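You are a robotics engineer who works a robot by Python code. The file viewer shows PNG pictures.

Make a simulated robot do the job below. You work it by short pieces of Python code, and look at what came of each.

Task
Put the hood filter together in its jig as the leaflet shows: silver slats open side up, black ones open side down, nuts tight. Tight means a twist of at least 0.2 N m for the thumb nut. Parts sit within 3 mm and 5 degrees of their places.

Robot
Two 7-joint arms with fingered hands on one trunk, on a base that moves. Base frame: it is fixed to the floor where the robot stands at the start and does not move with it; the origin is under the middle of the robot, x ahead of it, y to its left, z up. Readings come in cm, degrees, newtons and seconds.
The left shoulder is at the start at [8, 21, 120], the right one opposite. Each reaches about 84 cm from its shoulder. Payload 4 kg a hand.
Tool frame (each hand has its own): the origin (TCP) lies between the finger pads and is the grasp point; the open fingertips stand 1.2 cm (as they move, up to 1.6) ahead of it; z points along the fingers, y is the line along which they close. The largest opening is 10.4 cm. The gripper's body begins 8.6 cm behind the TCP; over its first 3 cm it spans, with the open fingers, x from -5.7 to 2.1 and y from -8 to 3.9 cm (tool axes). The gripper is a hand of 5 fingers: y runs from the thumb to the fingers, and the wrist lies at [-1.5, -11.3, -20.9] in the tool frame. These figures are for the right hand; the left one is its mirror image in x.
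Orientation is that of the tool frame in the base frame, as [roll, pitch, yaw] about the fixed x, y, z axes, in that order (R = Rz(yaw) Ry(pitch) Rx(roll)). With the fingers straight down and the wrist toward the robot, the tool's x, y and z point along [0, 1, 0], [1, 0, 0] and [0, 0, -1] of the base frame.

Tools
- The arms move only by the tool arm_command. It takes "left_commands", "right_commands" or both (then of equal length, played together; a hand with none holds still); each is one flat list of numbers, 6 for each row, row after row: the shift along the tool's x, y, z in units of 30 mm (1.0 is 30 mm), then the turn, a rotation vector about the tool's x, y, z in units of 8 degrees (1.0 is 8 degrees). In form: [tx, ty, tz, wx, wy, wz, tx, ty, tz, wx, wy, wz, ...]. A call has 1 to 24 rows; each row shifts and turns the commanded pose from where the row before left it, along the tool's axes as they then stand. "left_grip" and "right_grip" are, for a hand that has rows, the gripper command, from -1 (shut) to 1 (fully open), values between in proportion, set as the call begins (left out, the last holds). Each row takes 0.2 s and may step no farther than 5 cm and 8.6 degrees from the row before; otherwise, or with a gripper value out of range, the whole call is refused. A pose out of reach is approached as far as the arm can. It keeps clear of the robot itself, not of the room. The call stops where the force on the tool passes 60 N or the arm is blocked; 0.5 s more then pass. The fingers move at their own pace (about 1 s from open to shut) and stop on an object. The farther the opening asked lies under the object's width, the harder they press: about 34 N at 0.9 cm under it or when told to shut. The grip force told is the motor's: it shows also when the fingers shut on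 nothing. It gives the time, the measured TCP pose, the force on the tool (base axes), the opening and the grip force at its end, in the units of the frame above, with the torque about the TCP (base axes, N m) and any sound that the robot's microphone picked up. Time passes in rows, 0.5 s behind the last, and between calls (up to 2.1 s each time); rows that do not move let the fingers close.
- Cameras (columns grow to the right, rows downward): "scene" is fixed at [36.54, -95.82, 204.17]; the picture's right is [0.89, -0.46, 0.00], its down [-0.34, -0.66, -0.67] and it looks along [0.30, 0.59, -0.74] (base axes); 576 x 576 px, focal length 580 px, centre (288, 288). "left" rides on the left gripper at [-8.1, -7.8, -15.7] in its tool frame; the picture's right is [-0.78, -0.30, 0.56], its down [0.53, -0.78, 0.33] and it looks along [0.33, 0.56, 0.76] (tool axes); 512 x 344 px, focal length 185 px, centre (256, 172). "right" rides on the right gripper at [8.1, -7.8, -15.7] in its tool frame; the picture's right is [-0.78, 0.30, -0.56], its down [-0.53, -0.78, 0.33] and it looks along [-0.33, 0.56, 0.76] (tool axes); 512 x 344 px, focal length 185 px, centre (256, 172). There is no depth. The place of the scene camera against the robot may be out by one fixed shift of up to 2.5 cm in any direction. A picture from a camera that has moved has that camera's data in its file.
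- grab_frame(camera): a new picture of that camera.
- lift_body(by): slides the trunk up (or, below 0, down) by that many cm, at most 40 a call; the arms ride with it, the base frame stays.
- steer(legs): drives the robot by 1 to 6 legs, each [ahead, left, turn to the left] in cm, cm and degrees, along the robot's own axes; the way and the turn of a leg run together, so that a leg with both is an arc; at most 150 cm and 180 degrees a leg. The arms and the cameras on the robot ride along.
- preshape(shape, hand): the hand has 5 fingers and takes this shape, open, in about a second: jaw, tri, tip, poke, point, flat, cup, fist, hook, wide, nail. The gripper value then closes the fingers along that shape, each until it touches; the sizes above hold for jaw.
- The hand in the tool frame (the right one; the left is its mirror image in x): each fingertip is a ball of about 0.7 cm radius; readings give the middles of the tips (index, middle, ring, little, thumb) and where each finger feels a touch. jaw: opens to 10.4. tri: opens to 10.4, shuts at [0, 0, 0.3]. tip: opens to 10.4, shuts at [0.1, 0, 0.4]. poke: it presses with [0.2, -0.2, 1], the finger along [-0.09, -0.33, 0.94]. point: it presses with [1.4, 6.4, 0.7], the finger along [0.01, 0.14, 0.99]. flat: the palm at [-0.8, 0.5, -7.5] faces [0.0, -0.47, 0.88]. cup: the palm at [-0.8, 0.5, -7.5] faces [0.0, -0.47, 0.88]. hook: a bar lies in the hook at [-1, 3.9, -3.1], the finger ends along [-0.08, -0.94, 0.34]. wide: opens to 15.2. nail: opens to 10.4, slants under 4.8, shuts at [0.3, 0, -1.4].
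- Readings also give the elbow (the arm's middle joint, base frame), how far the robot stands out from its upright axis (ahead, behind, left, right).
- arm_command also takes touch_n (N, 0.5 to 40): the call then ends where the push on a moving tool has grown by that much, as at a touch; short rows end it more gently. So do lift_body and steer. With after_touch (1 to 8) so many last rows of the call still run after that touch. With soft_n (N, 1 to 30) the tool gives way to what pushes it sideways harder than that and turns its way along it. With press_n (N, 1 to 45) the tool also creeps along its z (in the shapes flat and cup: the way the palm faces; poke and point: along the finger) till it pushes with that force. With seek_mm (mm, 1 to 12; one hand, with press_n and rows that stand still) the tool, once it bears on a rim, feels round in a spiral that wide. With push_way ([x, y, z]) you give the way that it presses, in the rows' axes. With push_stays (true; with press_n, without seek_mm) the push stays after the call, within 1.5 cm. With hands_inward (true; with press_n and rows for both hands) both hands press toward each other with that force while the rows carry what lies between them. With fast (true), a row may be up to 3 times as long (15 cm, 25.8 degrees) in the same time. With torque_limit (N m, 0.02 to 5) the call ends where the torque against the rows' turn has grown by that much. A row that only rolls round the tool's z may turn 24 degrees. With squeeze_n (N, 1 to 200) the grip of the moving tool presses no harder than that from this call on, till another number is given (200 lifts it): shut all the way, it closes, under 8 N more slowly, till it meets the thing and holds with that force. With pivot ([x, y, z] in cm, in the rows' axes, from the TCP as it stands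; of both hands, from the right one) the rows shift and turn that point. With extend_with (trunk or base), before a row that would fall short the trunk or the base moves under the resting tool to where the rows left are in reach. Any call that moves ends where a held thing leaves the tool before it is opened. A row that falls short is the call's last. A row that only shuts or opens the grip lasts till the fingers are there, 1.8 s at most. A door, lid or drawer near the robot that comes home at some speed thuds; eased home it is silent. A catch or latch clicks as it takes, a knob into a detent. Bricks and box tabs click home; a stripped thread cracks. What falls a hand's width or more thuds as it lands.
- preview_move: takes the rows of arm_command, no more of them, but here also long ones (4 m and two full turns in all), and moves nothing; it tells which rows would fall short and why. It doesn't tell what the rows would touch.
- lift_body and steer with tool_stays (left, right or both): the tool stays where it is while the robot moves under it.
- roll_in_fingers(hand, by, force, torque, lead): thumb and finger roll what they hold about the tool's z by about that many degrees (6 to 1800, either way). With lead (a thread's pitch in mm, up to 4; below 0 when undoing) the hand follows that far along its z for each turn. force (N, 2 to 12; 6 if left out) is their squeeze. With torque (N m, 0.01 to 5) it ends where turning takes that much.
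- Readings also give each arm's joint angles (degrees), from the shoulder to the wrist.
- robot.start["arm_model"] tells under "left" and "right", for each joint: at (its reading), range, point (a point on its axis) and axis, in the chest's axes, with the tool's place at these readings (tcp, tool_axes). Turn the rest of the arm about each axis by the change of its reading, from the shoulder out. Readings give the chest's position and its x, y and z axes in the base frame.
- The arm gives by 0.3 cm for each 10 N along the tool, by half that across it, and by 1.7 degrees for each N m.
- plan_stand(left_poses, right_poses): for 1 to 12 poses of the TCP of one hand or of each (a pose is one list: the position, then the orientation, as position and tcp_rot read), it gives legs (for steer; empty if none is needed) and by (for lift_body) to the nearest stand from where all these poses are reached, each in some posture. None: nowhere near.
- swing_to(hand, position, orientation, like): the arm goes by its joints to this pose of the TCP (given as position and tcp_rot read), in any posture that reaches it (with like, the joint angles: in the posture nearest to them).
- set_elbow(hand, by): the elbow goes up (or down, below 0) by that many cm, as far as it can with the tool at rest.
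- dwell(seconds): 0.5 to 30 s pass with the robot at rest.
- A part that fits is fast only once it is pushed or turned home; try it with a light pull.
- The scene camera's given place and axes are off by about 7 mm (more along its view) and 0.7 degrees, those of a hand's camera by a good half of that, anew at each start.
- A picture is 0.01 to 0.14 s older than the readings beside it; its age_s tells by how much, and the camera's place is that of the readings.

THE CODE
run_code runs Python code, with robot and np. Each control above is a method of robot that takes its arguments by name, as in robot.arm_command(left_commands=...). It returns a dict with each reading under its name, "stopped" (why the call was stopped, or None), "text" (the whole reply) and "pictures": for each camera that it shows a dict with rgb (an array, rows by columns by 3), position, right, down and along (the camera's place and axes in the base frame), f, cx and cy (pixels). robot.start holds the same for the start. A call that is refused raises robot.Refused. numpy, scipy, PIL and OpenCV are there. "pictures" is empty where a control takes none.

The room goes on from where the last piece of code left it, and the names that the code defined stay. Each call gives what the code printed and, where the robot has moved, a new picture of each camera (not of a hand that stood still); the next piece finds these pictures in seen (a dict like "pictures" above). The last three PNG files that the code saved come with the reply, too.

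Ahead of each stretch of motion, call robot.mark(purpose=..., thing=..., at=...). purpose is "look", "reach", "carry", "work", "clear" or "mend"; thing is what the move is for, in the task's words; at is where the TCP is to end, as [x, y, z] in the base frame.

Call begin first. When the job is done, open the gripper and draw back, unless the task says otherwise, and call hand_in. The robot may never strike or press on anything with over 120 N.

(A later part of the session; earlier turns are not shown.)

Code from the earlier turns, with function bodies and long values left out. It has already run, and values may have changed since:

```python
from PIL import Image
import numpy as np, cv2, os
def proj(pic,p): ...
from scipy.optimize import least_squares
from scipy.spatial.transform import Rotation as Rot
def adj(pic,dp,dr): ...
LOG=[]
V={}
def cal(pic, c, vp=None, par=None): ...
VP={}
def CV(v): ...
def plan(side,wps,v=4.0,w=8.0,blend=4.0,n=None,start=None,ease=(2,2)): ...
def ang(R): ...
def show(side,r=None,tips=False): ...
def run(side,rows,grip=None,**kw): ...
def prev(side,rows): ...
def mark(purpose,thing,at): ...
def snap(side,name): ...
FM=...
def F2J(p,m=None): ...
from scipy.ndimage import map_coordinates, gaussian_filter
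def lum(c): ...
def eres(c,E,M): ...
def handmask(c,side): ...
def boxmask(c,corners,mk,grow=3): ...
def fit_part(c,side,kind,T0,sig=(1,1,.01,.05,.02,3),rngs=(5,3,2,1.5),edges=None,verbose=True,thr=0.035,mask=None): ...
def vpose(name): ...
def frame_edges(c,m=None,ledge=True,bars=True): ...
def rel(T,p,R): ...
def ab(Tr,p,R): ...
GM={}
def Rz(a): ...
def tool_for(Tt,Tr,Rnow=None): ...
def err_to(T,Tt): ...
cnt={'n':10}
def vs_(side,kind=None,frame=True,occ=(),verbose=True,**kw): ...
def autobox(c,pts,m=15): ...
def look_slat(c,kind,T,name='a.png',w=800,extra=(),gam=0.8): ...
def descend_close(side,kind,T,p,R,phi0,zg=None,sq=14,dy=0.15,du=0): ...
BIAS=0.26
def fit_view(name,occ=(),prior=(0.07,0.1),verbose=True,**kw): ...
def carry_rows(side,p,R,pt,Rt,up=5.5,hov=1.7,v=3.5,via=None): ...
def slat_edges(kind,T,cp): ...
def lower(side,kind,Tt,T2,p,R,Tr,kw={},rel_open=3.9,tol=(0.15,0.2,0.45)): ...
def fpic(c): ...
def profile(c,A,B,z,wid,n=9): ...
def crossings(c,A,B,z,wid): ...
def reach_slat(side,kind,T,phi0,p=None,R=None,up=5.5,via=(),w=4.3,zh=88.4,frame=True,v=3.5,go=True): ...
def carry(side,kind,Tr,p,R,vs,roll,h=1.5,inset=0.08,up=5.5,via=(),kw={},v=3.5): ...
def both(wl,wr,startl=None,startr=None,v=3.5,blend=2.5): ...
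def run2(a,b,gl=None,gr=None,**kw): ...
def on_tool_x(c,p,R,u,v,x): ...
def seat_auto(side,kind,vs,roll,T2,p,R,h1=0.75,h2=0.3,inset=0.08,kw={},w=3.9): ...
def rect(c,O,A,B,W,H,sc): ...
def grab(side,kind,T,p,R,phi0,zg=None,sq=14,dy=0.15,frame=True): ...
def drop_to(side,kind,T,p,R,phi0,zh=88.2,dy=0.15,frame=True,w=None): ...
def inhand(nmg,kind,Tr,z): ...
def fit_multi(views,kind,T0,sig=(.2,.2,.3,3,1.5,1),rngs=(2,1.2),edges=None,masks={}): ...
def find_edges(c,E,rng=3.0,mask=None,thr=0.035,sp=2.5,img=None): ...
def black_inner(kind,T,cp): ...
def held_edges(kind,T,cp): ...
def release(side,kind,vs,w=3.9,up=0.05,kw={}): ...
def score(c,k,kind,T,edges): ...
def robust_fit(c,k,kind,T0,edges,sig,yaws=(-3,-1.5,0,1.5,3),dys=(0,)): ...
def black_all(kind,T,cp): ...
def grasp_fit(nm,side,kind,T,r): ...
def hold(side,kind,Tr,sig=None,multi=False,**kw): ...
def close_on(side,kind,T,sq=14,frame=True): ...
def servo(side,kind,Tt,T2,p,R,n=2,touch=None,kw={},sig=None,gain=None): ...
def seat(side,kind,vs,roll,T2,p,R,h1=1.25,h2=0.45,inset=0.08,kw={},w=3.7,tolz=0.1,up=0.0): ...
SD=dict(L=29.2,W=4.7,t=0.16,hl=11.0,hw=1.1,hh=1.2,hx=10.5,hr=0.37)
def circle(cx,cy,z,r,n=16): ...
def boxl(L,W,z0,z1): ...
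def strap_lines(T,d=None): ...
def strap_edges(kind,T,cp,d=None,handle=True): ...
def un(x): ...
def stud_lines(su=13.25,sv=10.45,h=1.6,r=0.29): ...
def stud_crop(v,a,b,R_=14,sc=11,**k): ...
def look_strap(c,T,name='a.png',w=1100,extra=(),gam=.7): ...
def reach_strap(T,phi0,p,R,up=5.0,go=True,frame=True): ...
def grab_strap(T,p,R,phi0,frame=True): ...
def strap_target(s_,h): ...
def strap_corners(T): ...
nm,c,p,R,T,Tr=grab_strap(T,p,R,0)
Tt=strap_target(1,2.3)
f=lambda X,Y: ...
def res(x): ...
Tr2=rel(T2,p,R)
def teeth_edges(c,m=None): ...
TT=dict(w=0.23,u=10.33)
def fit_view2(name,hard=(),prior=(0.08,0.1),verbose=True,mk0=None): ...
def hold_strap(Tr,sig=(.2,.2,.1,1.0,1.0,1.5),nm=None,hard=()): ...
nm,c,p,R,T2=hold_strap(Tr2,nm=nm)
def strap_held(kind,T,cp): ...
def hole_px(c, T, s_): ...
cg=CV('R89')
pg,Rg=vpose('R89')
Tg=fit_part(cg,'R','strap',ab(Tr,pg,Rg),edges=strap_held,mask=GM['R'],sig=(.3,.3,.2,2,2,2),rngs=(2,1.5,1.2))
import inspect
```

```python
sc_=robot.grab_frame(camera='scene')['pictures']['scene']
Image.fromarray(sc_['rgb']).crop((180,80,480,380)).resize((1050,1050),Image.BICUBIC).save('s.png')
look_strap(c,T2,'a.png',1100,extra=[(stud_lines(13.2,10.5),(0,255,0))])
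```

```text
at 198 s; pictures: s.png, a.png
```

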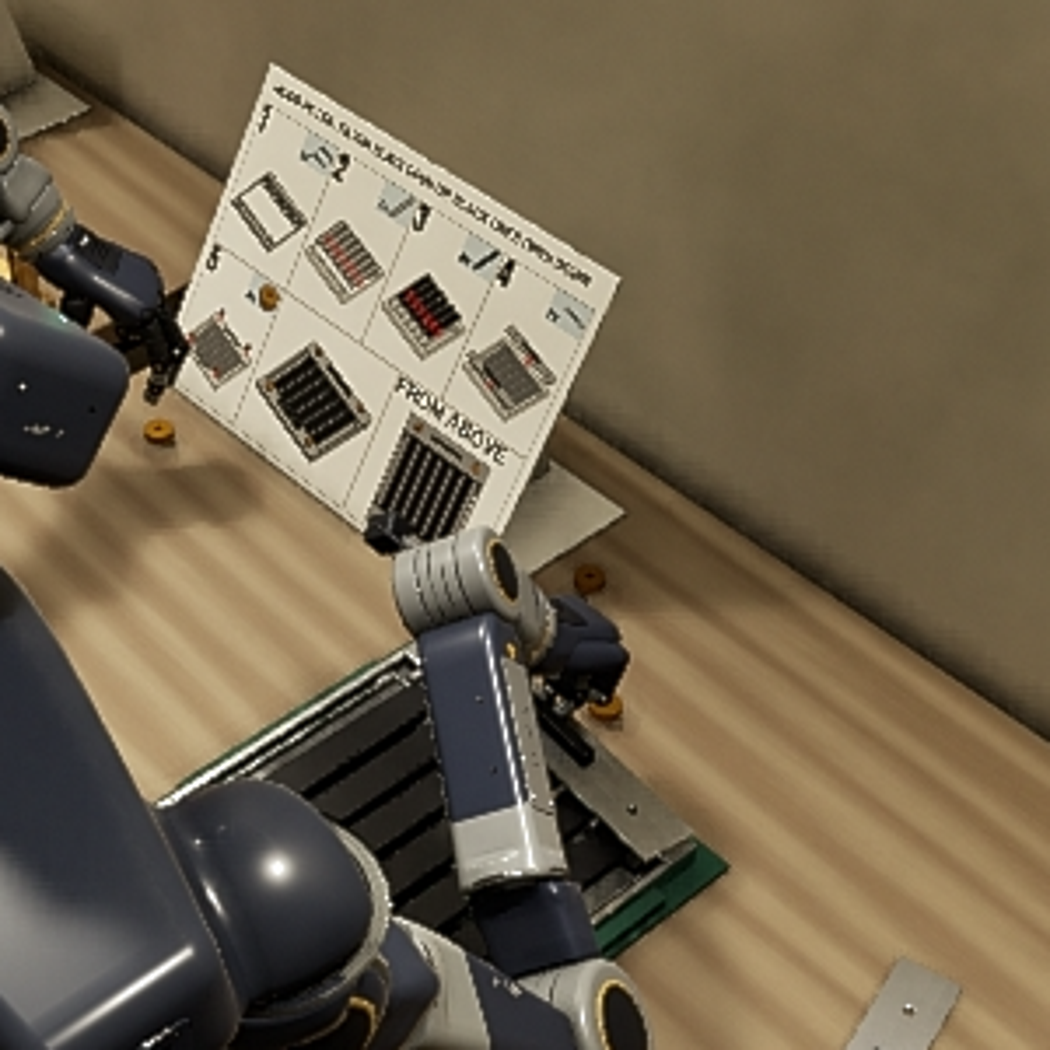

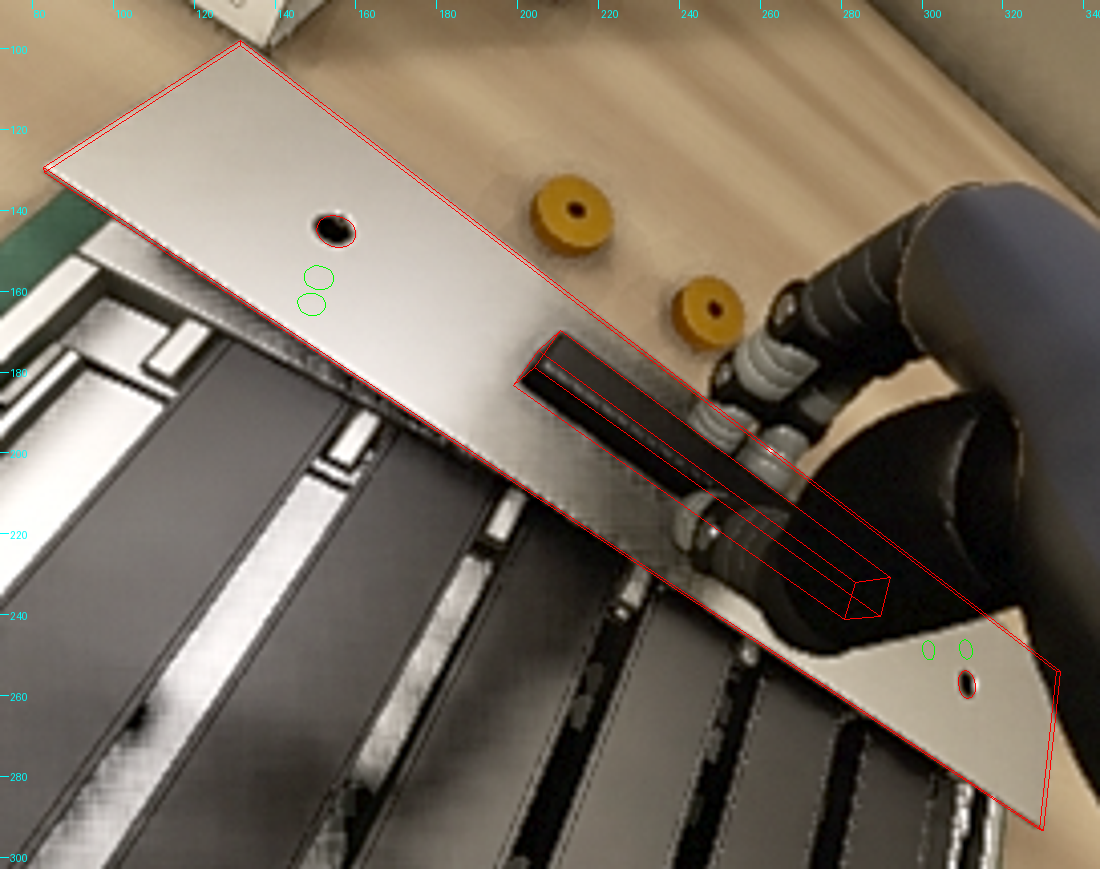

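```python
Tr=rel(T2,p,R)
print('in hand',Tr[0],Rot.from_matrix(Tr[1]).as_euler('xyz',degrees=True))
print('err',err_to(T2,strap_target(1,2.13)))
# remove the known bias of the loose fit
def unbias(T,roll=0.87,pitch=0.3,dv=0.04):
    Rb=Rot.from_rotvec(np.radians([-pitch,-roll,0])).as_matrix()
    return T[0]+[0,dv,0],Rb@T[1]
Tu=unbias(T2);print('err unbiased',err_to(Tu,strap_target(1,2.13)))
Tru=rel(Tu,p,R)
pt,Rt=tool_for(strap_target(1,1.9),Tru,R)
print(p,ang(R),'->',pt,ang(Rt))
rows=plan('right',[(pt,Rt)],v=0.6,w=3,start=(p,R),ease=(1,1));print(rows.round(3));print(prev('right',rows)[:300])
```

```text
in hand [ 0.01 -0.22  1.55] [-178.73    1.1     4.68]
err (array([-0.21,  0.23, -0.  ]), array([ 1.25,  1.16, -5.19]))
err unbiased (array([-0.21,  0.27, -0.  ]), array([ 0.99,  0.28, -5.18]))
[12.79  0.35 91.26] [-0.64 -0.06  0.1 ] -> [12.99  0.12 91.03] [ 4.55 -0.31 -0.9 ]
[[-0.02  0.02  0.02 -0.01 -0.04 -0.18]
 [-0.03  0.03  0.03 -0.01 -0.05 -0.28]
 [-0.02  0.02  0.02 -0.01 -0.04 -0.18]]
every row is in reach
right fingertips at the last pose, as now bent (base frame): [[96.7, -6.5, 90.7], [97.2, -8.1, 90.7], [96.4, -9.9, 97.6], [96.7, -11.1, 98.2], [94.9, -7.8, 90.8]]
at 198 s; pictures: scene
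```

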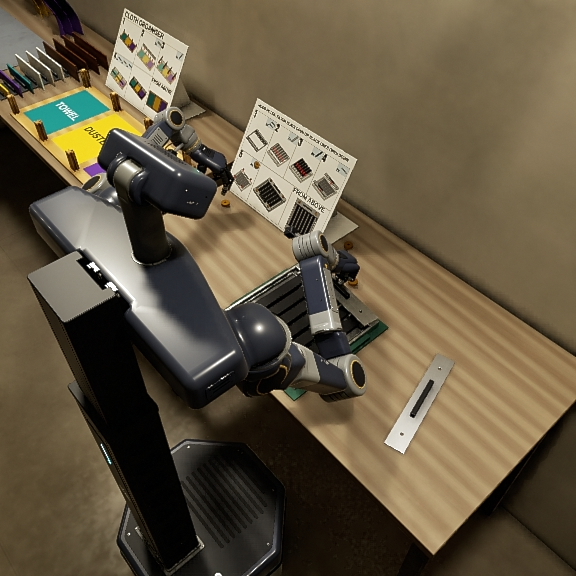

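```python
mark('carry','strap',pt-[0,0,1.9])
r=run('right',rows);show('right',tips=True)
nm,c,p,R,T2=hold_strap(Tr)
Tr=rel(T2,p,R);print('in hand',Tr[0],Rot.from_matrix(Tr[1]).as_euler('xyz',degrees=True))
print('tool',p,ang(R))
print('err',err_to(T2,strap_target(1,1.9)),'unb',err_to(unbias(T2),strap_target(1,1.9)))
for s_ in(1,-1):
    h_=hole_px(c,T2,s_);P=T2[0]+T2[1]@[s_*10.5+h_[0],h_[1],0.2];print(s_,h_,P,'stud',F2J([13.2,np.sign(P[1])*10.5,FM['H']+1.6]))
look_strap(c,T2,'a.png',1100,extra=[(stud_lines(13.2,10.5),(0,255,0))])
```

```text
right t 199.1 p [13.09 -0.1  91.01] phi,tilt [ 4.72 -0.2  -1.2 ] F [-0.4  -0.72 -1.2 ] T [ 0.01 -0.    0.01] w 0.58 gf 22.4 stop: None
   q [6.6, 44.7, -55.2, 92.1, 9.9, -91.4, 45.9] elbow [-11.35 -25.26  97.77] chest [-38.69   0.13 120.04]
   tips [[0.83, 0.88, 0.42], [-0.9, 0.8, 0.4], [-2.49, -0.39, -6.58], [-3.72, -0.54, -7.09], [0.1, -1.21, 0.31]]
    {'right_touch': [[0.85, 0.49, 0.41], [-0.76, 0.37, 0.36], None, None, [0.09, -0.82, 0.37]], "right joints allow a turn about the tool's z of": [50.0, -160.0]}
strap at [12.89  0.05 89.54] rpy [ 1.2   0.31 91.28] d [-0.    0.01  0.01  0.06  0.03 -0.01] edges [(0, 75, 0.01, 0.12), (2, 156, 0.02, 0.19), (3, 37, 0.01, 0.16)]
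  score 243 (0, 0)
R91 view corr [-0.03 -0.    0.    0.02  0.    0.03] sd [0.04 0.03 0.02] n 233 mad 0.18 teeth [(0, 29, -0.27), (1, 27, -0.22), (2, 13, -0.03)]
[(4, 37, 0.18), (5, 41, -0.01), (7, 27, -0.62), (12, 18, 0.13), (13, 19, -0.06), (15, 22, -0.48)]
in hand [ 0.01 -0.24  1.48] [-178.47    0.8     3.28]
tool [13.09  0.09 91.02] [ 4.59 -0.27 -1.11]
err (array([ 0.08, -0.07,  0.06]), array([-0.3 ,  1.2 ,  1.42])) unb (array([ 0.08, -0.03,  0.06]), array([-0.61,  0.33,  1.41]))
1 [ 0.03 -0.    0.38] [12.63 10.59 89.68] stud [12.8  10.63 89.18]
-1 [0.18 0.02 0.37] [ 13.09 -10.27  89.79] stud [ 12.76 -10.37  89.18]
at 199 s; pictures: scene, right, a.png
```

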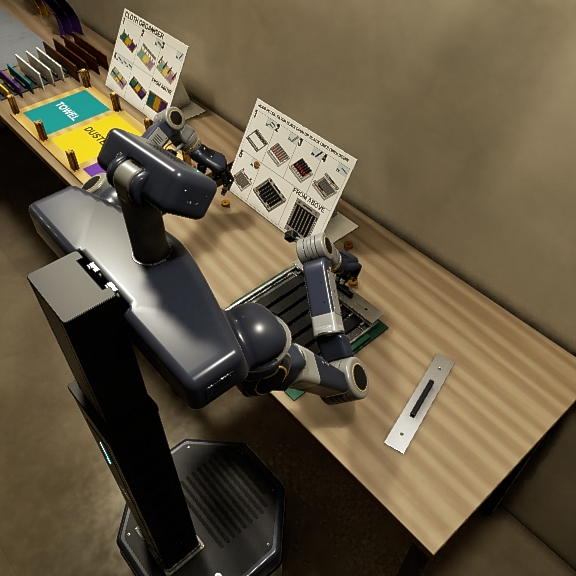

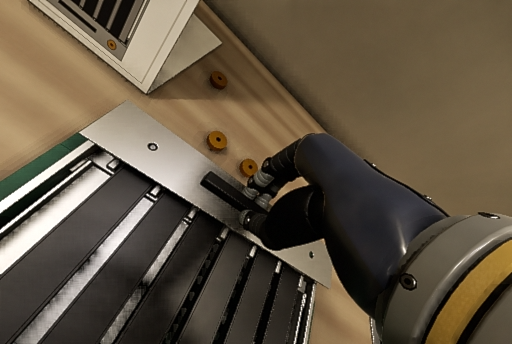

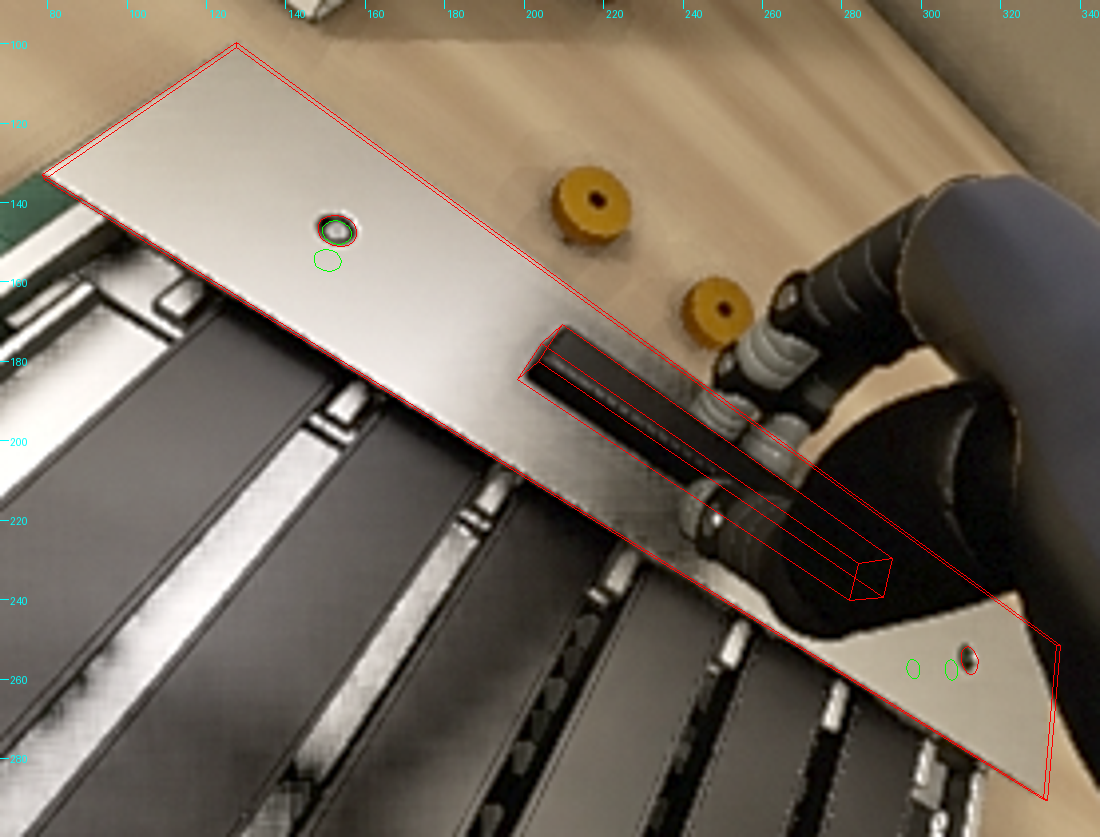

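```python
nm,c,p,R,T2=hold_strap(Tr)
Tr=rel(T2,p,R);print('in hand',Tr[0],Rot.from_matrix(Tr[1]).as_euler('xyz',degrees=True))
print('tool',p,ang(R))
print('err',err_to(T2,strap_target(1,1.9)),'unb',err_to(unbias(T2),strap_target(1,1.9)))
for s_ in(1,-1):
    h_=hole_px(c,T2,s_);P=T2[0]+T2[1]@[s_*10.5+h_[0],h_[1],0.2];print(s_,h_,P,'stud',F2J([13.2,np.sign(P[1])*10.5,FM['H']+1.6]))
r=robot.grab_frame(camera='right');print(r['text'][:900])
```

```text
strap at [12.87  0.02 89.58] rpy [ 1.5   0.28 91.29] d [-0.    0.    0.01  0.06 -0.01  0.  ] edges [(0, 76, 0.01, 0.13), (2, 157, 0.02, 0.2), (3, 37, 0.01, 0.12)]
  score 246 (0, 0)
R92 view corr [-0.03 -0.    0.    0.02  0.01  0.03] sd [0.04 0.03 0.02] n 234 mad 0.19 teeth [(0, 30, -0.27), (1, 27, -0.21), (2, 13, -0.02)]
[(4, 37, 0.19), (5, 41, -0.0), (7, 27, -0.63), (12, 18, 0.13), (13, 19, -0.06), (15, 22, -0.48)]
in hand [-0.01 -0.26  1.44] [-178.16    0.83    3.27]
tool [13.09  0.09 91.02] [ 4.59 -0.27 -1.11]
err (array([ 0.06, -0.1 ,  0.1 ]), array([-0.28,  1.51,  1.43])) unb (array([ 0.06, -0.06,  0.1 ]), array([-0.59,  0.64,  1.42]))
1 [0.05 0.   0.38] [12.61 10.58 89.73] stud [12.8  10.63 89.18]
-1 [0.21 0.01 0.38] [ 13.08 -10.25  89.83] stud [ 12.76 -10.37  89.18]
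taken
at 199 s; pictures: none, as the robot has not moved
```

```python
Tu=unbias(T2,roll=1.0,pitch=0.0);Tru=rel(Tu,p,R)
p1,R1=tool_for(strap_target(1,1.8),Tru,R);p2,R2=tool_for(strap_target(1,-0.15),Tru,R)
print(p,ang(R),'->',p1,ang(R1),p2)
rows=np.vstack([plan('right',[(p1,R1)],v=0.4,w=1,start=(p,R),ease=(0,0)),plan('right',[(p2,R2)],v=0.3,start=(p1,R1),ease=(1,1))]);print(len(rows))
mark('carry','strap',p2)
r=run('right',rows,touch_n=3.5);show('right',tips=True)
nm,c,p,R,T2=hold_strap(Tr)
Tr=rel(T2,p,R);print('in hand',Tr[0],Rot.from_matrix(Tr[1]).as_euler('xyz',degrees=True))
print('tool',p,ang(R))
print('err',err_to(T2,strap_target(1,0)))
look_strap(c,T2,'a.png',1100,extra=[(stud_lines(13.2,10.5),(0,255,0))])
```

```text
[13.09  0.09 91.02] [ 4.59 -0.27 -1.11] -> [13.01  0.13 90.82] [ 3.16 -0.79 -0.85] [13.01  0.13 88.87]
10
right t 200.6 p [12.98 -0.02 90.79] phi,tilt [ 3.13 -0.8  -0.6 ] F [ 0.29  0.34 -1.5 ] T [0.   0.01 0.02] w 0.58 gf 21.7 stop: stopped in row 5 (right hand): the force on the tool changed by as much as was asked; the commanded pose now lies on the row's line, as far along as the tool got
   q [6.4, 43.9, -55.2, 92.4, 8.4, -91.3, 47.5] elbow [-11.72 -25.12  97.46] chest [-38.7    0.14 120.03]
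   tips [[0.86, 0.82, 0.26], [-0.6, 0.82, 0.38], [-2.49, -0.39, -6.58], [-3.72, -0.54, -7.09], [-0.11, -1.3, 0.15]]
    {'right_touch': [[0.79, 0.29, 0.31], [-0.67, 0.37, 0.29], None, None, [-0.07, -0.83, 0.34]], "right joints allow a turn about the tool's z of": [50.0, -170.0], 'stopped in row 5 (right hand)': "the force on the tool changed by as much as was asked; the commanded pose now lies on the row's line, as far along as the tool got"}
strap at [12.57 -0.14 89.4 ] rpy [ 0.21 -0.17 95.07] d [-0.02  0.02  0.   -0.27 -0.1   0.1 ] edges [(0, 65, 0.06, 0.63), (2, 63, -0.03, 0.67), (3, 28, 0.04, 0.49)]
  score 71 (5, 0)
R93 view corr [-0.02  0.05 -0.03  0.13 -0.03  0.08] sd [0.04 0.04 0.02] n 191 mad 0.28 teeth [(0, 3, -0.65), (1, 3, 0.09), (2, 3, -0.06)]
[(1, 5, 0.02), (3, 1, -0.35), (4, 31, 0.33), (5, 35, -0.07), (7, 47, -0.46), (12, 18, 0.24), (13, 20, -0.23), (15, 25, -0.26)]
Traceback (most recent call last):
  File "code96", line 7, in <module>
    nm,c,p,R,T2=hold_strap(Tr)
                ~~~~~~~~~~^^^^
  File "code89", line 34, in hold_strap
    if s_<150:look_strap(c,T2);raise Exception('fit doubtful')
                               ^^^^^^^^^^^^^^^^^^^^^^^^^^^^^^^
Exception: fit doubtful
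at 201 s; pictures: scene, a.png
```

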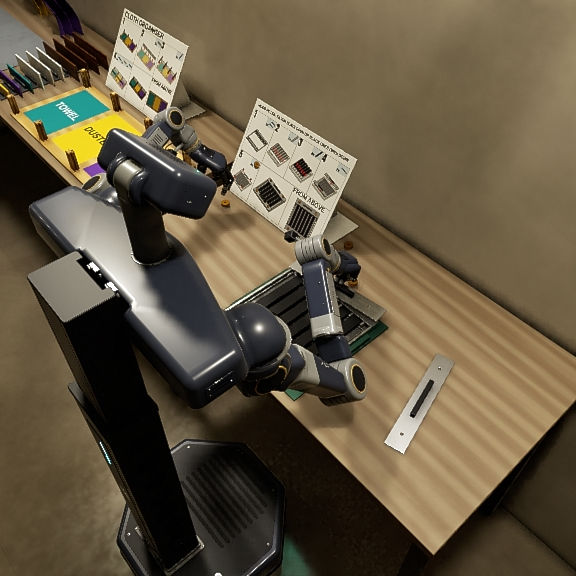

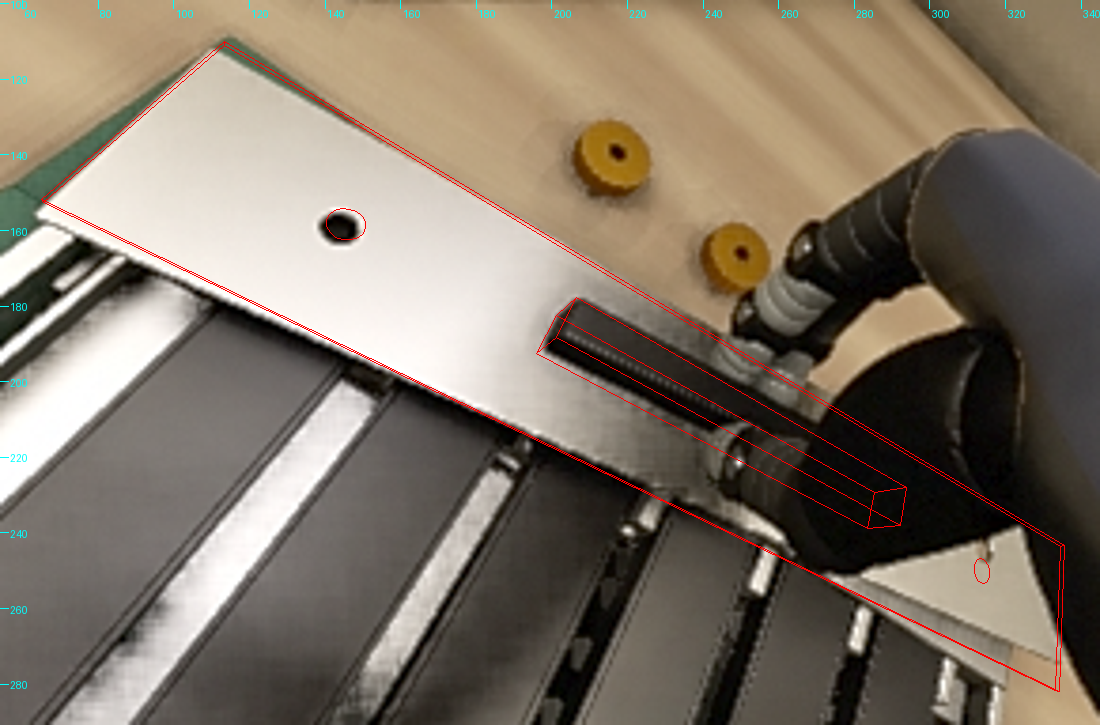

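```python
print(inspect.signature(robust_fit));
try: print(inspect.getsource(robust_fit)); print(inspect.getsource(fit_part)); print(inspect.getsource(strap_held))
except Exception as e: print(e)
nm='R93';VP.pop(nm,None);c=CV(nm);p,R=vpose(nm)
best=[]
for yaw in (5,7,9):
  for pit in(-4,-2,0,2,4):
    for rol in (-4,0,4):
        T0=ab(Tr,p,R);T0=(T0[0],Rz(yaw)@T0[1]@Rot.from_rotvec(np.radians([rol,pit,0])).as_matrix())
        try:
            T3,s_=robust_fit(c,'R','strap',T0,strap_held,(.3,.3,.15,2,2,2),yaws=(0,)) 
            best.append((s_,T3))
        except Exception as e: pass
best.sort(key=lambda a:-a[0])
```

```text
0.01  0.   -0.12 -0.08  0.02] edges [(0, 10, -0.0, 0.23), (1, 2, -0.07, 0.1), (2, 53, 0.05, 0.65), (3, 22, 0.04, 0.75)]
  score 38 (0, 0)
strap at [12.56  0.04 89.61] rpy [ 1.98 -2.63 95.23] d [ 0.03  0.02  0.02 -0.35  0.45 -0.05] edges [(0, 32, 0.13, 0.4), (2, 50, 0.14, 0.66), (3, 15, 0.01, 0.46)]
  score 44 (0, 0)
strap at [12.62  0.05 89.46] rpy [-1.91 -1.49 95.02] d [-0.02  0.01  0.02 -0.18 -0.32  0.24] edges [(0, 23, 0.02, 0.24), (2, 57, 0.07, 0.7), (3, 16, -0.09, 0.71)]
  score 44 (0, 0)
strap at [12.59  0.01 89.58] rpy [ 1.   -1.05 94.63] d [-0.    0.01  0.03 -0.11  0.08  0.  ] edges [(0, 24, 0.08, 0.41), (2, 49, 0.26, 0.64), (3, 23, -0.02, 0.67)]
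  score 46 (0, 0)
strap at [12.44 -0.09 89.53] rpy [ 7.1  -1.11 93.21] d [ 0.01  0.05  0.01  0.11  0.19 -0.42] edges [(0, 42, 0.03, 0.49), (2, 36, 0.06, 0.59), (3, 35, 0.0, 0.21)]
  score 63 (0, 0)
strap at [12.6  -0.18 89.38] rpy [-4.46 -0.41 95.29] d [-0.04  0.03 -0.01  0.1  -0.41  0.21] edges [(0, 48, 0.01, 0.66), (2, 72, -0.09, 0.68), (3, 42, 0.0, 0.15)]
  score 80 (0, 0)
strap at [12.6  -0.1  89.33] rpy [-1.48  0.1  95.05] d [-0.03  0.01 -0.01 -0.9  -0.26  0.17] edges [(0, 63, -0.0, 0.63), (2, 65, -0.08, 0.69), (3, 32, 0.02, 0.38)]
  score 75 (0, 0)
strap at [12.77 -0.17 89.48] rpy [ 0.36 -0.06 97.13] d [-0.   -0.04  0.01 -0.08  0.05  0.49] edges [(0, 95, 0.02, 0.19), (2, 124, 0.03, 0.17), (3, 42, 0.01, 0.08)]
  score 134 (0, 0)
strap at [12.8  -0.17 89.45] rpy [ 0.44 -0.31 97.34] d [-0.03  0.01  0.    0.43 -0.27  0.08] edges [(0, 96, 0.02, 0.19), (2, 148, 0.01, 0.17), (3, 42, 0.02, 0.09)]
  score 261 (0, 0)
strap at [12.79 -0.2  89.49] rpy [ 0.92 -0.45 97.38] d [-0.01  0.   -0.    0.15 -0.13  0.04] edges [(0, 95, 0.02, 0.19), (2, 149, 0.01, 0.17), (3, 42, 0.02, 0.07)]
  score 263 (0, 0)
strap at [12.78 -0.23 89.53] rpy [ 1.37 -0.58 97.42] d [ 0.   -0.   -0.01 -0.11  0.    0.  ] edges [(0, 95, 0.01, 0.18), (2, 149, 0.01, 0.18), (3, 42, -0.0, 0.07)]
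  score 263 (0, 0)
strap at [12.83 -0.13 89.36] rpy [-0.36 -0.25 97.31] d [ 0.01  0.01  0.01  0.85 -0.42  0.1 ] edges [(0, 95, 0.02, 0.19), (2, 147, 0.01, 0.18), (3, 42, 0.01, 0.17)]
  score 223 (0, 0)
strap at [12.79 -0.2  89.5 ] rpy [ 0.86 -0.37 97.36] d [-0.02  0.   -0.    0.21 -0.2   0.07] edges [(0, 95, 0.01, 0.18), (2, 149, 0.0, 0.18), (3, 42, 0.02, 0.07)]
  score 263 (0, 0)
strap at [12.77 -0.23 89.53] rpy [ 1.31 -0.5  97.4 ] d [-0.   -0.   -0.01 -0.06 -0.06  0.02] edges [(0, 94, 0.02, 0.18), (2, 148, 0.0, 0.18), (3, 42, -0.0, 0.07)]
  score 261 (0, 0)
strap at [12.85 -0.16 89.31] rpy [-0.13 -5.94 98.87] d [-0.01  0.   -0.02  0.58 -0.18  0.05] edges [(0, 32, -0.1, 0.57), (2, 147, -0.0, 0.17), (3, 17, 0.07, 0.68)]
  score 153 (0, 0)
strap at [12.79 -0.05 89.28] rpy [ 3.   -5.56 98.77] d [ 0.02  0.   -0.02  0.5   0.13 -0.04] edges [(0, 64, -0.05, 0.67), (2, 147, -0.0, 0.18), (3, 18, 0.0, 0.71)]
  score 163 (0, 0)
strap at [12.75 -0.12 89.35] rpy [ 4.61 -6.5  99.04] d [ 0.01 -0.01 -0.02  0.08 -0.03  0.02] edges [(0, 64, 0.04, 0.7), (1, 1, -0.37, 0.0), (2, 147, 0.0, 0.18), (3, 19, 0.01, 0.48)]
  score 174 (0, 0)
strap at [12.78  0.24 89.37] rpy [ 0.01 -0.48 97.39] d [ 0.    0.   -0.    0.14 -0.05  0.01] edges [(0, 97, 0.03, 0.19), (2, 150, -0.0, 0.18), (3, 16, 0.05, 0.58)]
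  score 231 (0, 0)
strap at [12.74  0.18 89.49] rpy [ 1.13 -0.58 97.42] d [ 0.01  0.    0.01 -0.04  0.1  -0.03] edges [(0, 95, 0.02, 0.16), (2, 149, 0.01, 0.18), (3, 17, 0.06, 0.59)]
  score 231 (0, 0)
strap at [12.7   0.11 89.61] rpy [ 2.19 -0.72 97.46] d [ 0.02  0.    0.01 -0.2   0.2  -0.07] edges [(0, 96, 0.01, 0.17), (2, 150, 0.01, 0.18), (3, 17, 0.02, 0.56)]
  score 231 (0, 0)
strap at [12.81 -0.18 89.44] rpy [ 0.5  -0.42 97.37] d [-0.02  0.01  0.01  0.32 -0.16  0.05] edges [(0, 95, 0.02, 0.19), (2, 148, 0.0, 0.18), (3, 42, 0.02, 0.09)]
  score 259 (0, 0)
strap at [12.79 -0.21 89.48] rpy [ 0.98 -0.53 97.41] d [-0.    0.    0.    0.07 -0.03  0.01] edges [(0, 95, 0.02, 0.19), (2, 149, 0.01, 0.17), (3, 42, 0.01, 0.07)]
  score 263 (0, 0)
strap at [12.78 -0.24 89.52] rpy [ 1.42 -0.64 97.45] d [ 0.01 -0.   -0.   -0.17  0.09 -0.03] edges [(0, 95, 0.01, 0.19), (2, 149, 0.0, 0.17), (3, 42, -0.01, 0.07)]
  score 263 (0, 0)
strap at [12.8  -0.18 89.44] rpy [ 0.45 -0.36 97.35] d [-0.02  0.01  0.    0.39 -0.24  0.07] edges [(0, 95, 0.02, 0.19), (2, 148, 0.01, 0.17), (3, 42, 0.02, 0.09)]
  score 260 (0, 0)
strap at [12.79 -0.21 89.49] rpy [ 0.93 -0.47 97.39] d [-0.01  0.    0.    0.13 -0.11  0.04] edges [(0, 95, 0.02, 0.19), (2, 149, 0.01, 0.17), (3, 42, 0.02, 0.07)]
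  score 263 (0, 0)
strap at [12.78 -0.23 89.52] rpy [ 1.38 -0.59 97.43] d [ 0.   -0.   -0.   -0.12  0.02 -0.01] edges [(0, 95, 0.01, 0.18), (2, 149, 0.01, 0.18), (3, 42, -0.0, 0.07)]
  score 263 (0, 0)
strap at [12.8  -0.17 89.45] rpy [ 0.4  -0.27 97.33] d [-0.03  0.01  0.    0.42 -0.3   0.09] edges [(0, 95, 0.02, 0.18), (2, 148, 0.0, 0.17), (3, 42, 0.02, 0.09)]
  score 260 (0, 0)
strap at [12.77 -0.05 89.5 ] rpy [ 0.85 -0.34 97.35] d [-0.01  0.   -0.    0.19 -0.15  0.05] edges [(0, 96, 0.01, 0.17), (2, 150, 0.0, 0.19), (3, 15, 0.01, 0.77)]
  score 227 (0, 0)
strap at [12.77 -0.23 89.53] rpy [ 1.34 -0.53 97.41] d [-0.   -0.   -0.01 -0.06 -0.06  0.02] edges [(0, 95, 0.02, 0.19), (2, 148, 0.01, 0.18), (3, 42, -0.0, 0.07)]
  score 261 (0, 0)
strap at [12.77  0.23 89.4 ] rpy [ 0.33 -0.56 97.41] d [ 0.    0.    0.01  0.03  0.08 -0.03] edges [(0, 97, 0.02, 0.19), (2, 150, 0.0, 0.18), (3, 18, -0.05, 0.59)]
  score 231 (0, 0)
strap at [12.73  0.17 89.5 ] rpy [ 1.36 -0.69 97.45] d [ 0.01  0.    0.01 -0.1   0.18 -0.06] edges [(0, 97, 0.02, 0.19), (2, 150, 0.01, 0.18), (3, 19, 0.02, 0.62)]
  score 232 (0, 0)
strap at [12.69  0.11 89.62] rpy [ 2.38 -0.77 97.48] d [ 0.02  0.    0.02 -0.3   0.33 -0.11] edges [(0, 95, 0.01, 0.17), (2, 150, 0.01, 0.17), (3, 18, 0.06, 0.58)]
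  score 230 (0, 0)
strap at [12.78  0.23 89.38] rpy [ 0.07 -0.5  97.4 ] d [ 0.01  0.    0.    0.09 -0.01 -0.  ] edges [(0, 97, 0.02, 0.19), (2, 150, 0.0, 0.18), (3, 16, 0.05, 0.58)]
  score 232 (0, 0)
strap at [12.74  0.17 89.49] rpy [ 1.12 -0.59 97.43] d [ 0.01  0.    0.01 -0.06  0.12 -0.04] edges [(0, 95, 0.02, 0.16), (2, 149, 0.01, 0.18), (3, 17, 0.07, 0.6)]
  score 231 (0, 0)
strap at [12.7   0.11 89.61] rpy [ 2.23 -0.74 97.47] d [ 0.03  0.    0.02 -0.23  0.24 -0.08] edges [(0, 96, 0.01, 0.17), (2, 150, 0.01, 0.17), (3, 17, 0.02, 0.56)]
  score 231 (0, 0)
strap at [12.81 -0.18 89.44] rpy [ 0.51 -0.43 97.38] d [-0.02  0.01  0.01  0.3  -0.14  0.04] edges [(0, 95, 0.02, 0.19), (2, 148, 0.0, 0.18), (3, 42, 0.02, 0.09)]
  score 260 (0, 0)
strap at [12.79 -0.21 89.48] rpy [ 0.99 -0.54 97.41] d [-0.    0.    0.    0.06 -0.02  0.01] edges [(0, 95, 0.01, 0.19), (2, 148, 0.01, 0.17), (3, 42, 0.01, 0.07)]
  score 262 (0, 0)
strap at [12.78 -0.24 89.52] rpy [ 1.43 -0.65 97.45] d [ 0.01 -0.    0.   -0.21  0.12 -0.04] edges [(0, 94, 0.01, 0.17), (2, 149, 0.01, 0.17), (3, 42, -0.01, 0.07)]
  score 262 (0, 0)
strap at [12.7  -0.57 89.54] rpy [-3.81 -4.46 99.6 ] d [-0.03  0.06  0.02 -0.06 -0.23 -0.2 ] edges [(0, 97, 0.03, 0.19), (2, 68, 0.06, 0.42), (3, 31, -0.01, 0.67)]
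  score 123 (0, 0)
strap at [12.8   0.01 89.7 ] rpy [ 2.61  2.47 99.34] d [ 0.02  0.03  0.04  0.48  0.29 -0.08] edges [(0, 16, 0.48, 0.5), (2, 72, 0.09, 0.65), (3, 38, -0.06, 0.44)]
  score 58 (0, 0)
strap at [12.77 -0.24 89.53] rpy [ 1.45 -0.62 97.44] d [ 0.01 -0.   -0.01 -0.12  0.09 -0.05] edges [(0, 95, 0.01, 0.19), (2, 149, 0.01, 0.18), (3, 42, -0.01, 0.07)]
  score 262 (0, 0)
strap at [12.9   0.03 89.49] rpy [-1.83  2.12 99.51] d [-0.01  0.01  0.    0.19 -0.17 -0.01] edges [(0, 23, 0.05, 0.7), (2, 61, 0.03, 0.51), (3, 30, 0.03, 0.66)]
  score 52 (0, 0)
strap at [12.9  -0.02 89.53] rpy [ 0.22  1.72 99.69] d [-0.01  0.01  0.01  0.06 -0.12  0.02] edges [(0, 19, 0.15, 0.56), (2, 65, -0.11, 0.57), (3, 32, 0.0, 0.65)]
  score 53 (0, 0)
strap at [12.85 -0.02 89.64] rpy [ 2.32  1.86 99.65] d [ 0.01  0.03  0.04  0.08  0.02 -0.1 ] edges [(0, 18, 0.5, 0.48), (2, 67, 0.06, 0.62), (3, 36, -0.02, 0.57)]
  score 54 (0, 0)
at 201 s; pictures: none, as the robot has not moved
```

```python
for s_,T3 in best[:5]:print(s_,err_to(T3,strap_target(1,0)))
T3=best[0][1]
look_strap(c,T3,'a.png',1100,extra=[(stud_lines(13.2,10.5),(0,255,0))])
print(LOG[-1]['text'])
Image.fromarray(V['R93']['rgb']).crop((220,150,340,290)).resize((960,1120),Image.BICUBIC).save('b.png')
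Image.fromarray(V['R92']['rgb']).crop((220,150,340,290)).resize((960,1120),Image.BICUBIC).save('c.png')
```

```text
262.9647713703162 (array([ 0.01, -0.34,  1.9 ]), array([0.47, 1.01, 7.53]))
262.85311080304984 (array([ 0.01, -0.33,  1.91]), array([0.41, 0.96, 7.51]))
262.71887363770776 (array([ 0.01, -0.33,  1.91]), array([0.39, 0.95, 7.5 ]))
262.5965457506331 (array([ 0.01, -0.33,  1.92]), array([0.31, 0.88, 7.48]))
262.55792946951124 (array([-0.  , -0.36,  1.94]), array([0.55, 1.46, 7.57]))
t: 200.6
left_position: [80.64, 39.12, 94.78]
left_tcp_rot: [179.9, 0.4, 54.7]
left_wrist_force: [0.9, -0.8, -0.1]
left_wrist_torque: [0.0, 0.01, -0.05]
left_grip_width: 3.66
left_gripper_force: 0.0
left_shape: tri
left_fingertips: [[-0.74, 2.56, 0.39], [0.79, 2.48, 0.4], [2.47, -0.7, -5.67], [3.58, -0.83, -6.15], [0.01, -2.71, 0.3]]
left_joint angles: [72.9, 73.1, -65.9, 54.7, 97.5, -87.2, -71.6]
left_elbow: [47.56, 29.67, 110.49]
right_position: [95.98, -7.59, 90.79]
right_tcp_rot: [179.2, 0.6, 107.8]
right_wrist_force: [0.2, 0.4, -1.5]
right_wrist_torque: [0.0, 0.01, 0.02]
right_grip_width: 0.58
right_gripper_force: 21.7
right_shape: tri
right_fingertips: [[0.86, 0.82, 0.26], [-0.6, 0.82, 0.38], [-2.49, -0.39, -6.58], [-3.72, -0.54, -7.09], [-0.11, -1.3, 0.15]]
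right_touch: [[0.79, 0.29, 0.31], [-0.67, 0.37, 0.29], -, -, [-0.07, -0.83, 0.34]]
right_joint angles: [6.4, 43.9, -55.2, 92.4, 8.4, -91.3, 47.5]
right_elbow: [78.45, -38.13, 97.46]
right joints allow a turn about the tool's z of: [50.0, -170.0]
trunk travel left (down, up): [-57.5, 26.5]
robot x, y, heading: [45.5, -20.84, 14.1]
stands out: [57.2, 27.0, 65.1, 31.3]
chest position: [45.95, -20.53, 120.03]
chest axes: [[0.9693, 0.2461, -0.0026], [-0.2461, 0.9693, -0.0016], [0.0022, 0.0022, 1.0]]
stopped in row 5 (right hand): the force on the tool changed by as much as was asked; the commanded pose now lies on the row's line, as far along as the tool got
at 201 s; pictures: a.png, b.png, c.png
```

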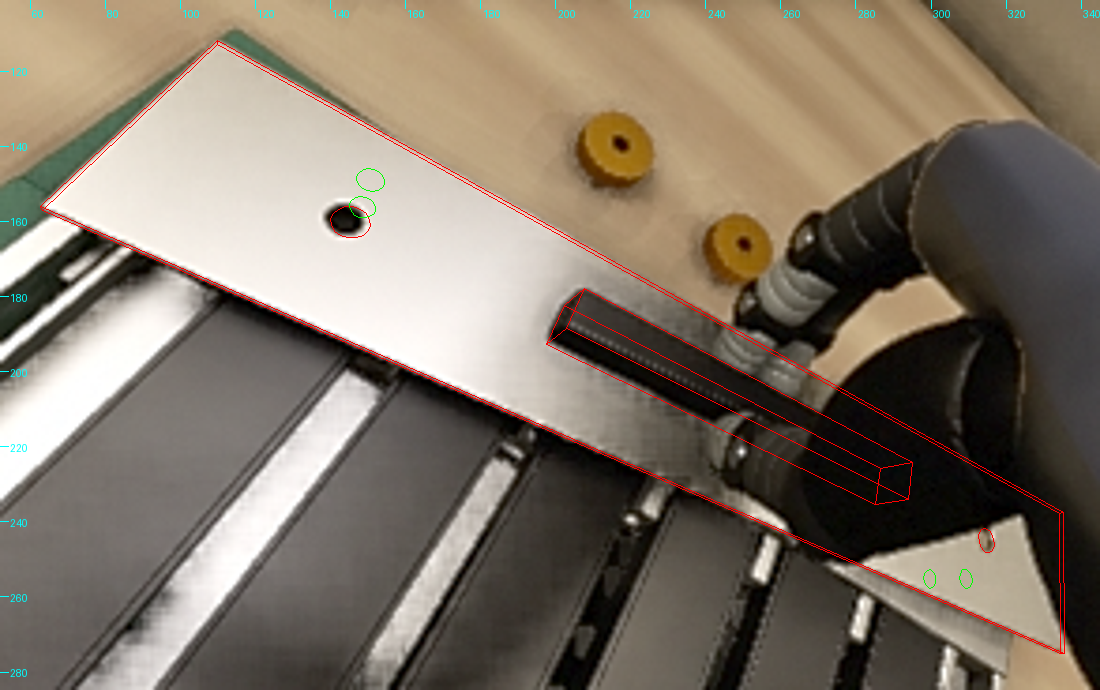

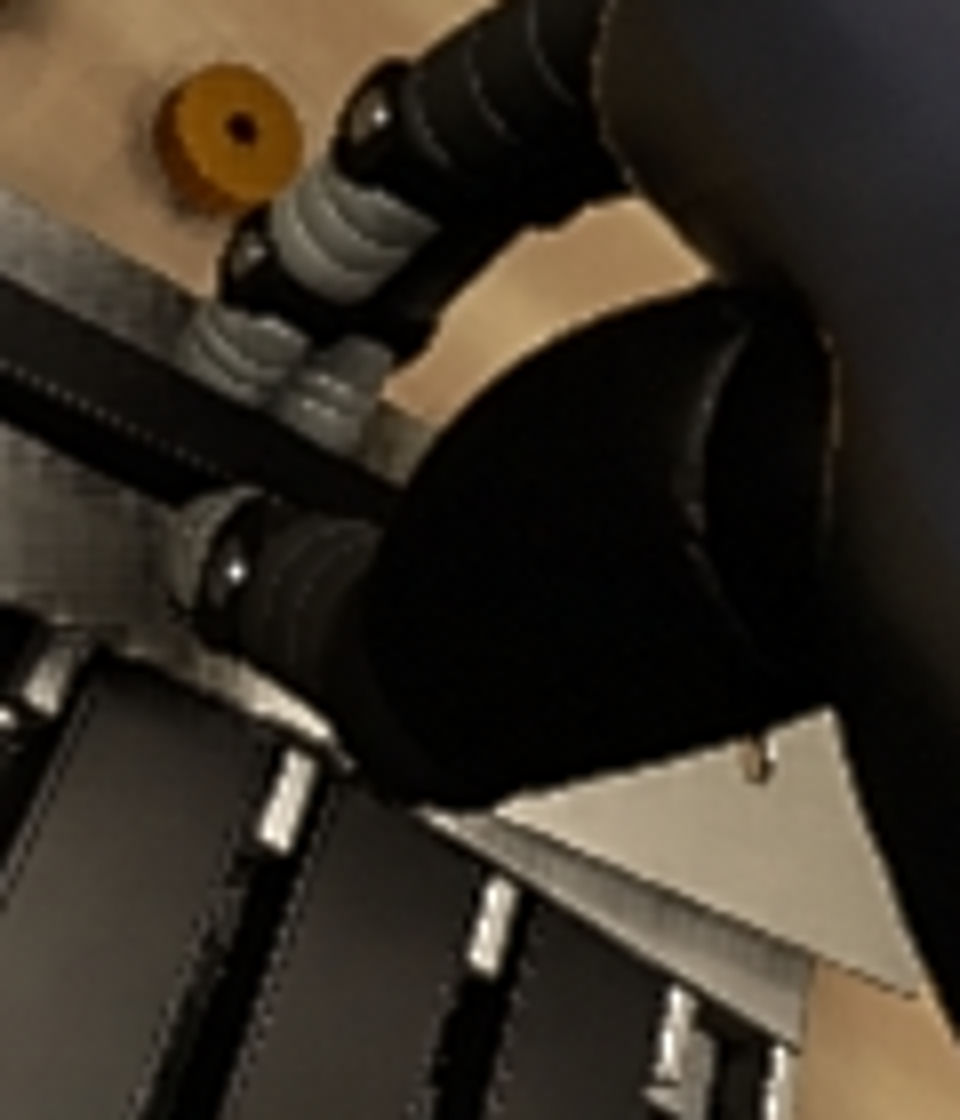

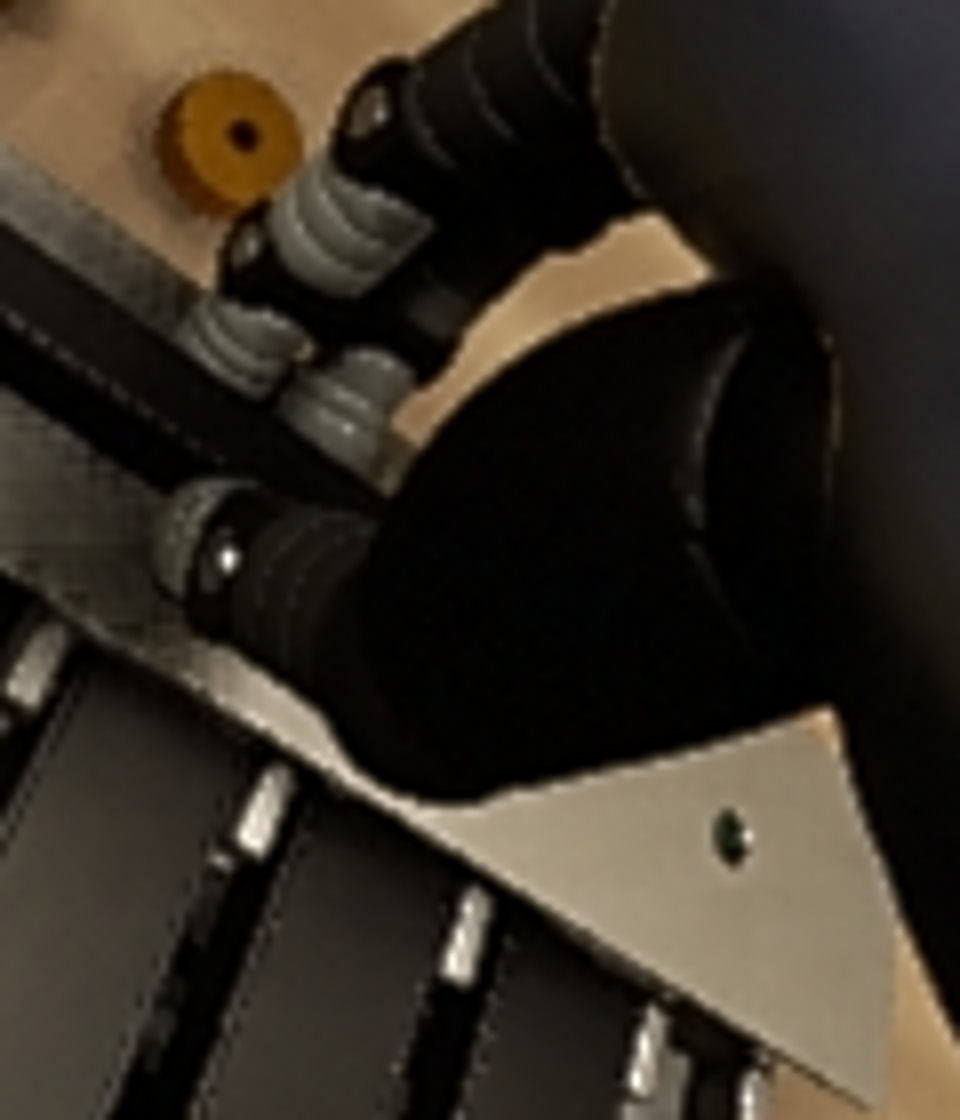

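```python
for r in LOG:
    if 'right_gripper_force' in r and r['right_gripper_force']>2:
        f=r['right_fingertips'];print(r['t'],r['right_shape'],'gf',r['right_gripper_force'],'w',r['right_grip_width'],'z',r['right_position'][2],f[0],f[1],f[4],[i for i,a in enumerate(r.get('right_touch') or []) if a],'STOP' if r['stopped'] else '')
```

```text
16.1 tri gf 14.1 w 2.19 z 86.21 [0.98, 1.89, 0.42] [-0.81, 1.89, 0.35] [-0.12, -2.18, 0.38] [0, 1, 4] 
18.6 tri gf 14.7 w 2.21 z 89.34 [0.98, 1.89, 0.42] [-0.92, 1.76, 0.33] [0.02, -2.11, 0.35] [0, 1, 4] 
20.2 tri gf 13.5 w 2.2 z 88.06 [0.98, 1.89, 0.42] [-0.92, 1.76, 0.33] [0.02, -2.11, 0.35] [0, 1, 4] STOP
21.2 tri gf 14.1 w 2.2 z 88.07 [0.98, 1.89, 0.42] [-0.92, 1.76, 0.33] [0.02, -2.11, 0.35] [0, 1, 4] STOP
22.1 tri gf 13.8 w 2.2 z 88.05 [0.98, 1.89, 0.42] [-0.92, 1.76, 0.33] [0.14, -2.13, 0.29] [0, 1, 4] 
31.1 tri gf 14.1 w 2.53 z 86.22 [0.93, 1.78, 0.36] [-0.88, 1.82, 0.29] [0.05, -2.19, 0.27] [0, 1, 4] 
34.6 tri gf 14.0 w 2.44 z 89.04 [0.93, 1.78, 0.36] [-0.8, 1.8, 0.43] [0.05, -2.19, 0.27] [0, 1, 4] 
36.1 tri gf 14.2 w 2.4 z 88.11 [0.93, 1.78, 0.36] [-0.84, 1.71, 0.51] [0.05, -2.16, 0.31] [0, 1, 4] STOP
36.9 tri gf 13.8 w 2.41 z 88.03 [0.93, 1.78, 0.36] [-0.84, 1.71, 0.51] [0.05, -2.16, 0.31] [0, 1, 4] 
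37.5 tri gf 14.3 w 2.42 z 87.77 [0.93, 1.78, 0.36] [-0.84, 1.71, 0.51] [0.05, -2.16, 0.31] [0, 1, 4] 
45.5 tri gf 14.0 w 2.67 z 86.24 [0.94, 1.98, 0.34] [-0.88, 1.94, 0.37] [0.01, -1.85, 0.3] [0, 1, 4] 
49.2 tri gf 14.5 w 2.6 z 89.24 [0.94, 1.98, 0.34] [-0.88, 1.94, 0.37] [0.01, -1.85, 0.3] [0, 1, 4] 
50.0 tri gf 13.2 w 2.6 z 88.35 [0.94, 1.98, 0.34] [-0.88, 1.94, 0.37] [0.01, -1.85, 0.3] [0, 1, 4] 
50.8 tri gf 14.4 w 2.6 z 87.98 [0.94, 1.98, 0.34] [-0.88, 1.94, 0.37] [0.01, -1.85, 0.3] [0, 1, 4] 
90.3 tri gf 13.9 w 2.71 z 86.3 [0.88, 2.0, 0.33] [-0.92, 1.98, 0.39] [0.07, -1.92, 0.28] [0, 1, 4] 
94.3 tri gf 14.3 w 2.4 z 89.14 [0.87, 2.02, 0.37] [-0.89, 2.02, 0.36] [-0.11, -2.01, 0.3] [0, 1, 4] 
95.1 tri gf 13.8 w 2.44 z 88.43 [0.87, 2.02, 0.37] [-0.91, 1.99, 0.41] [-0.11, -2.01, 0.3] [0, 1, 4] 
96.0 tri gf 14.2 w 2.44 z 87.81 [0.87, 2.02, 0.37] [-0.91, 1.99, 0.41] [-0.11, -2.01, 0.3] [0, 1, 4] 
104.7 tri gf 14.3 w 2.41 z 86.3 [0.83, 1.88, 0.38] [-0.87, 1.85, 0.43] [0.02, -2.13, 0.29] [0, 1, 4] 
109.4 tri gf 14.1 w 2.42 z 89.28 [0.8, 1.87, 0.45] [-0.77, 1.82, 0.4] [-0.14, -2.12, 0.28] [0, 1, 4] 
110.3 tri gf 13.8 w 2.23 z 88.48 [0.8, 1.87, 0.45] [-0.77, 1.82, 0.4] [-0.02, -2.08, 0.3] [0, 1, 4] 
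110.9 tri gf 13.7 w 2.23 z 88.3 [0.8, 1.87, 0.45] [-0.77, 1.82, 0.4] [-0.02, -2.08, 0.3] [0, 1, 4] 
171.0 tri gf 14.2 w 2.55 z 86.31 [0.81, 1.94, 0.37] [-0.87, 2.02, 0.4] [0.01, -1.97, 0.28] [0, 1, 4] 
174.6 tri gf 14.0 w 2.55 z 89.53 [0.74, 1.95, 0.38] [-0.87, 2.02, 0.4] [-0.06, -2.0, 0.32] [0, 1, 4] 
175.3 tri gf 14.3 w 2.55 z 88.99 [0.74, 1.95, 0.38] [-0.87, 2.02, 0.4] [-0.06, -2.0, 0.32] [0, 1, 4] 
176.0 tri gf 14.2 w 2.55 z 88.44 [0.74, 1.95, 0.38] [-0.87, 2.02, 0.4] [0.07, -1.98, 0.33] [0, 1, 4] 
183.1 tri gf 14.6 w 2.58 z 86.26 [0.88, 1.87, 0.39] [-0.94, 1.81, 0.35] [0.01, -2.06, 0.35] [0, 1, 4] 
185.7 tri gf 14.0 w 2.44 z 89.92 [0.91, 1.82, 0.35] [-0.94, 1.78, 0.47] [0.01, -2.06, 0.35] [0, 1, 4] 
186.8 tri gf 13.9 w 2.44 z 88.89 [0.91, 1.82, 0.35] [-0.94, 1.78, 0.47] [0.01, -2.06, 0.35] [0, 1, 4] 
195.6 tri gf 21.8 w 0.92 z 86.44 [0.77, 0.82, 0.3] [-0.89, 0.78, 0.32] [-0.03, -1.31, 0.32] [0, 1, 4] 
198.1 tri gf 22.1 w 0.57 z 91.23 [0.83, 0.88, 0.42] [-0.9, 0.8, 0.4] [0.11, -1.33, 0.28] [0, 1, 4] 
199.1 tri gf 22.4 w 0.58 z 91.01 [0.83, 0.88, 0.42] [-0.9, 0.8, 0.4] [0.1, -1.21, 0.31] [0, 1, 4] 
200.6 tri gf 21.7 w 0.58 z 90.79 [0.86, 0.82, 0.26] [-0.6, 0.82, 0.38] [-0.11, -1.3, 0.15] [0, 1, 4] STOP
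at 201 s; pictures: none, as the robot has not moved
```

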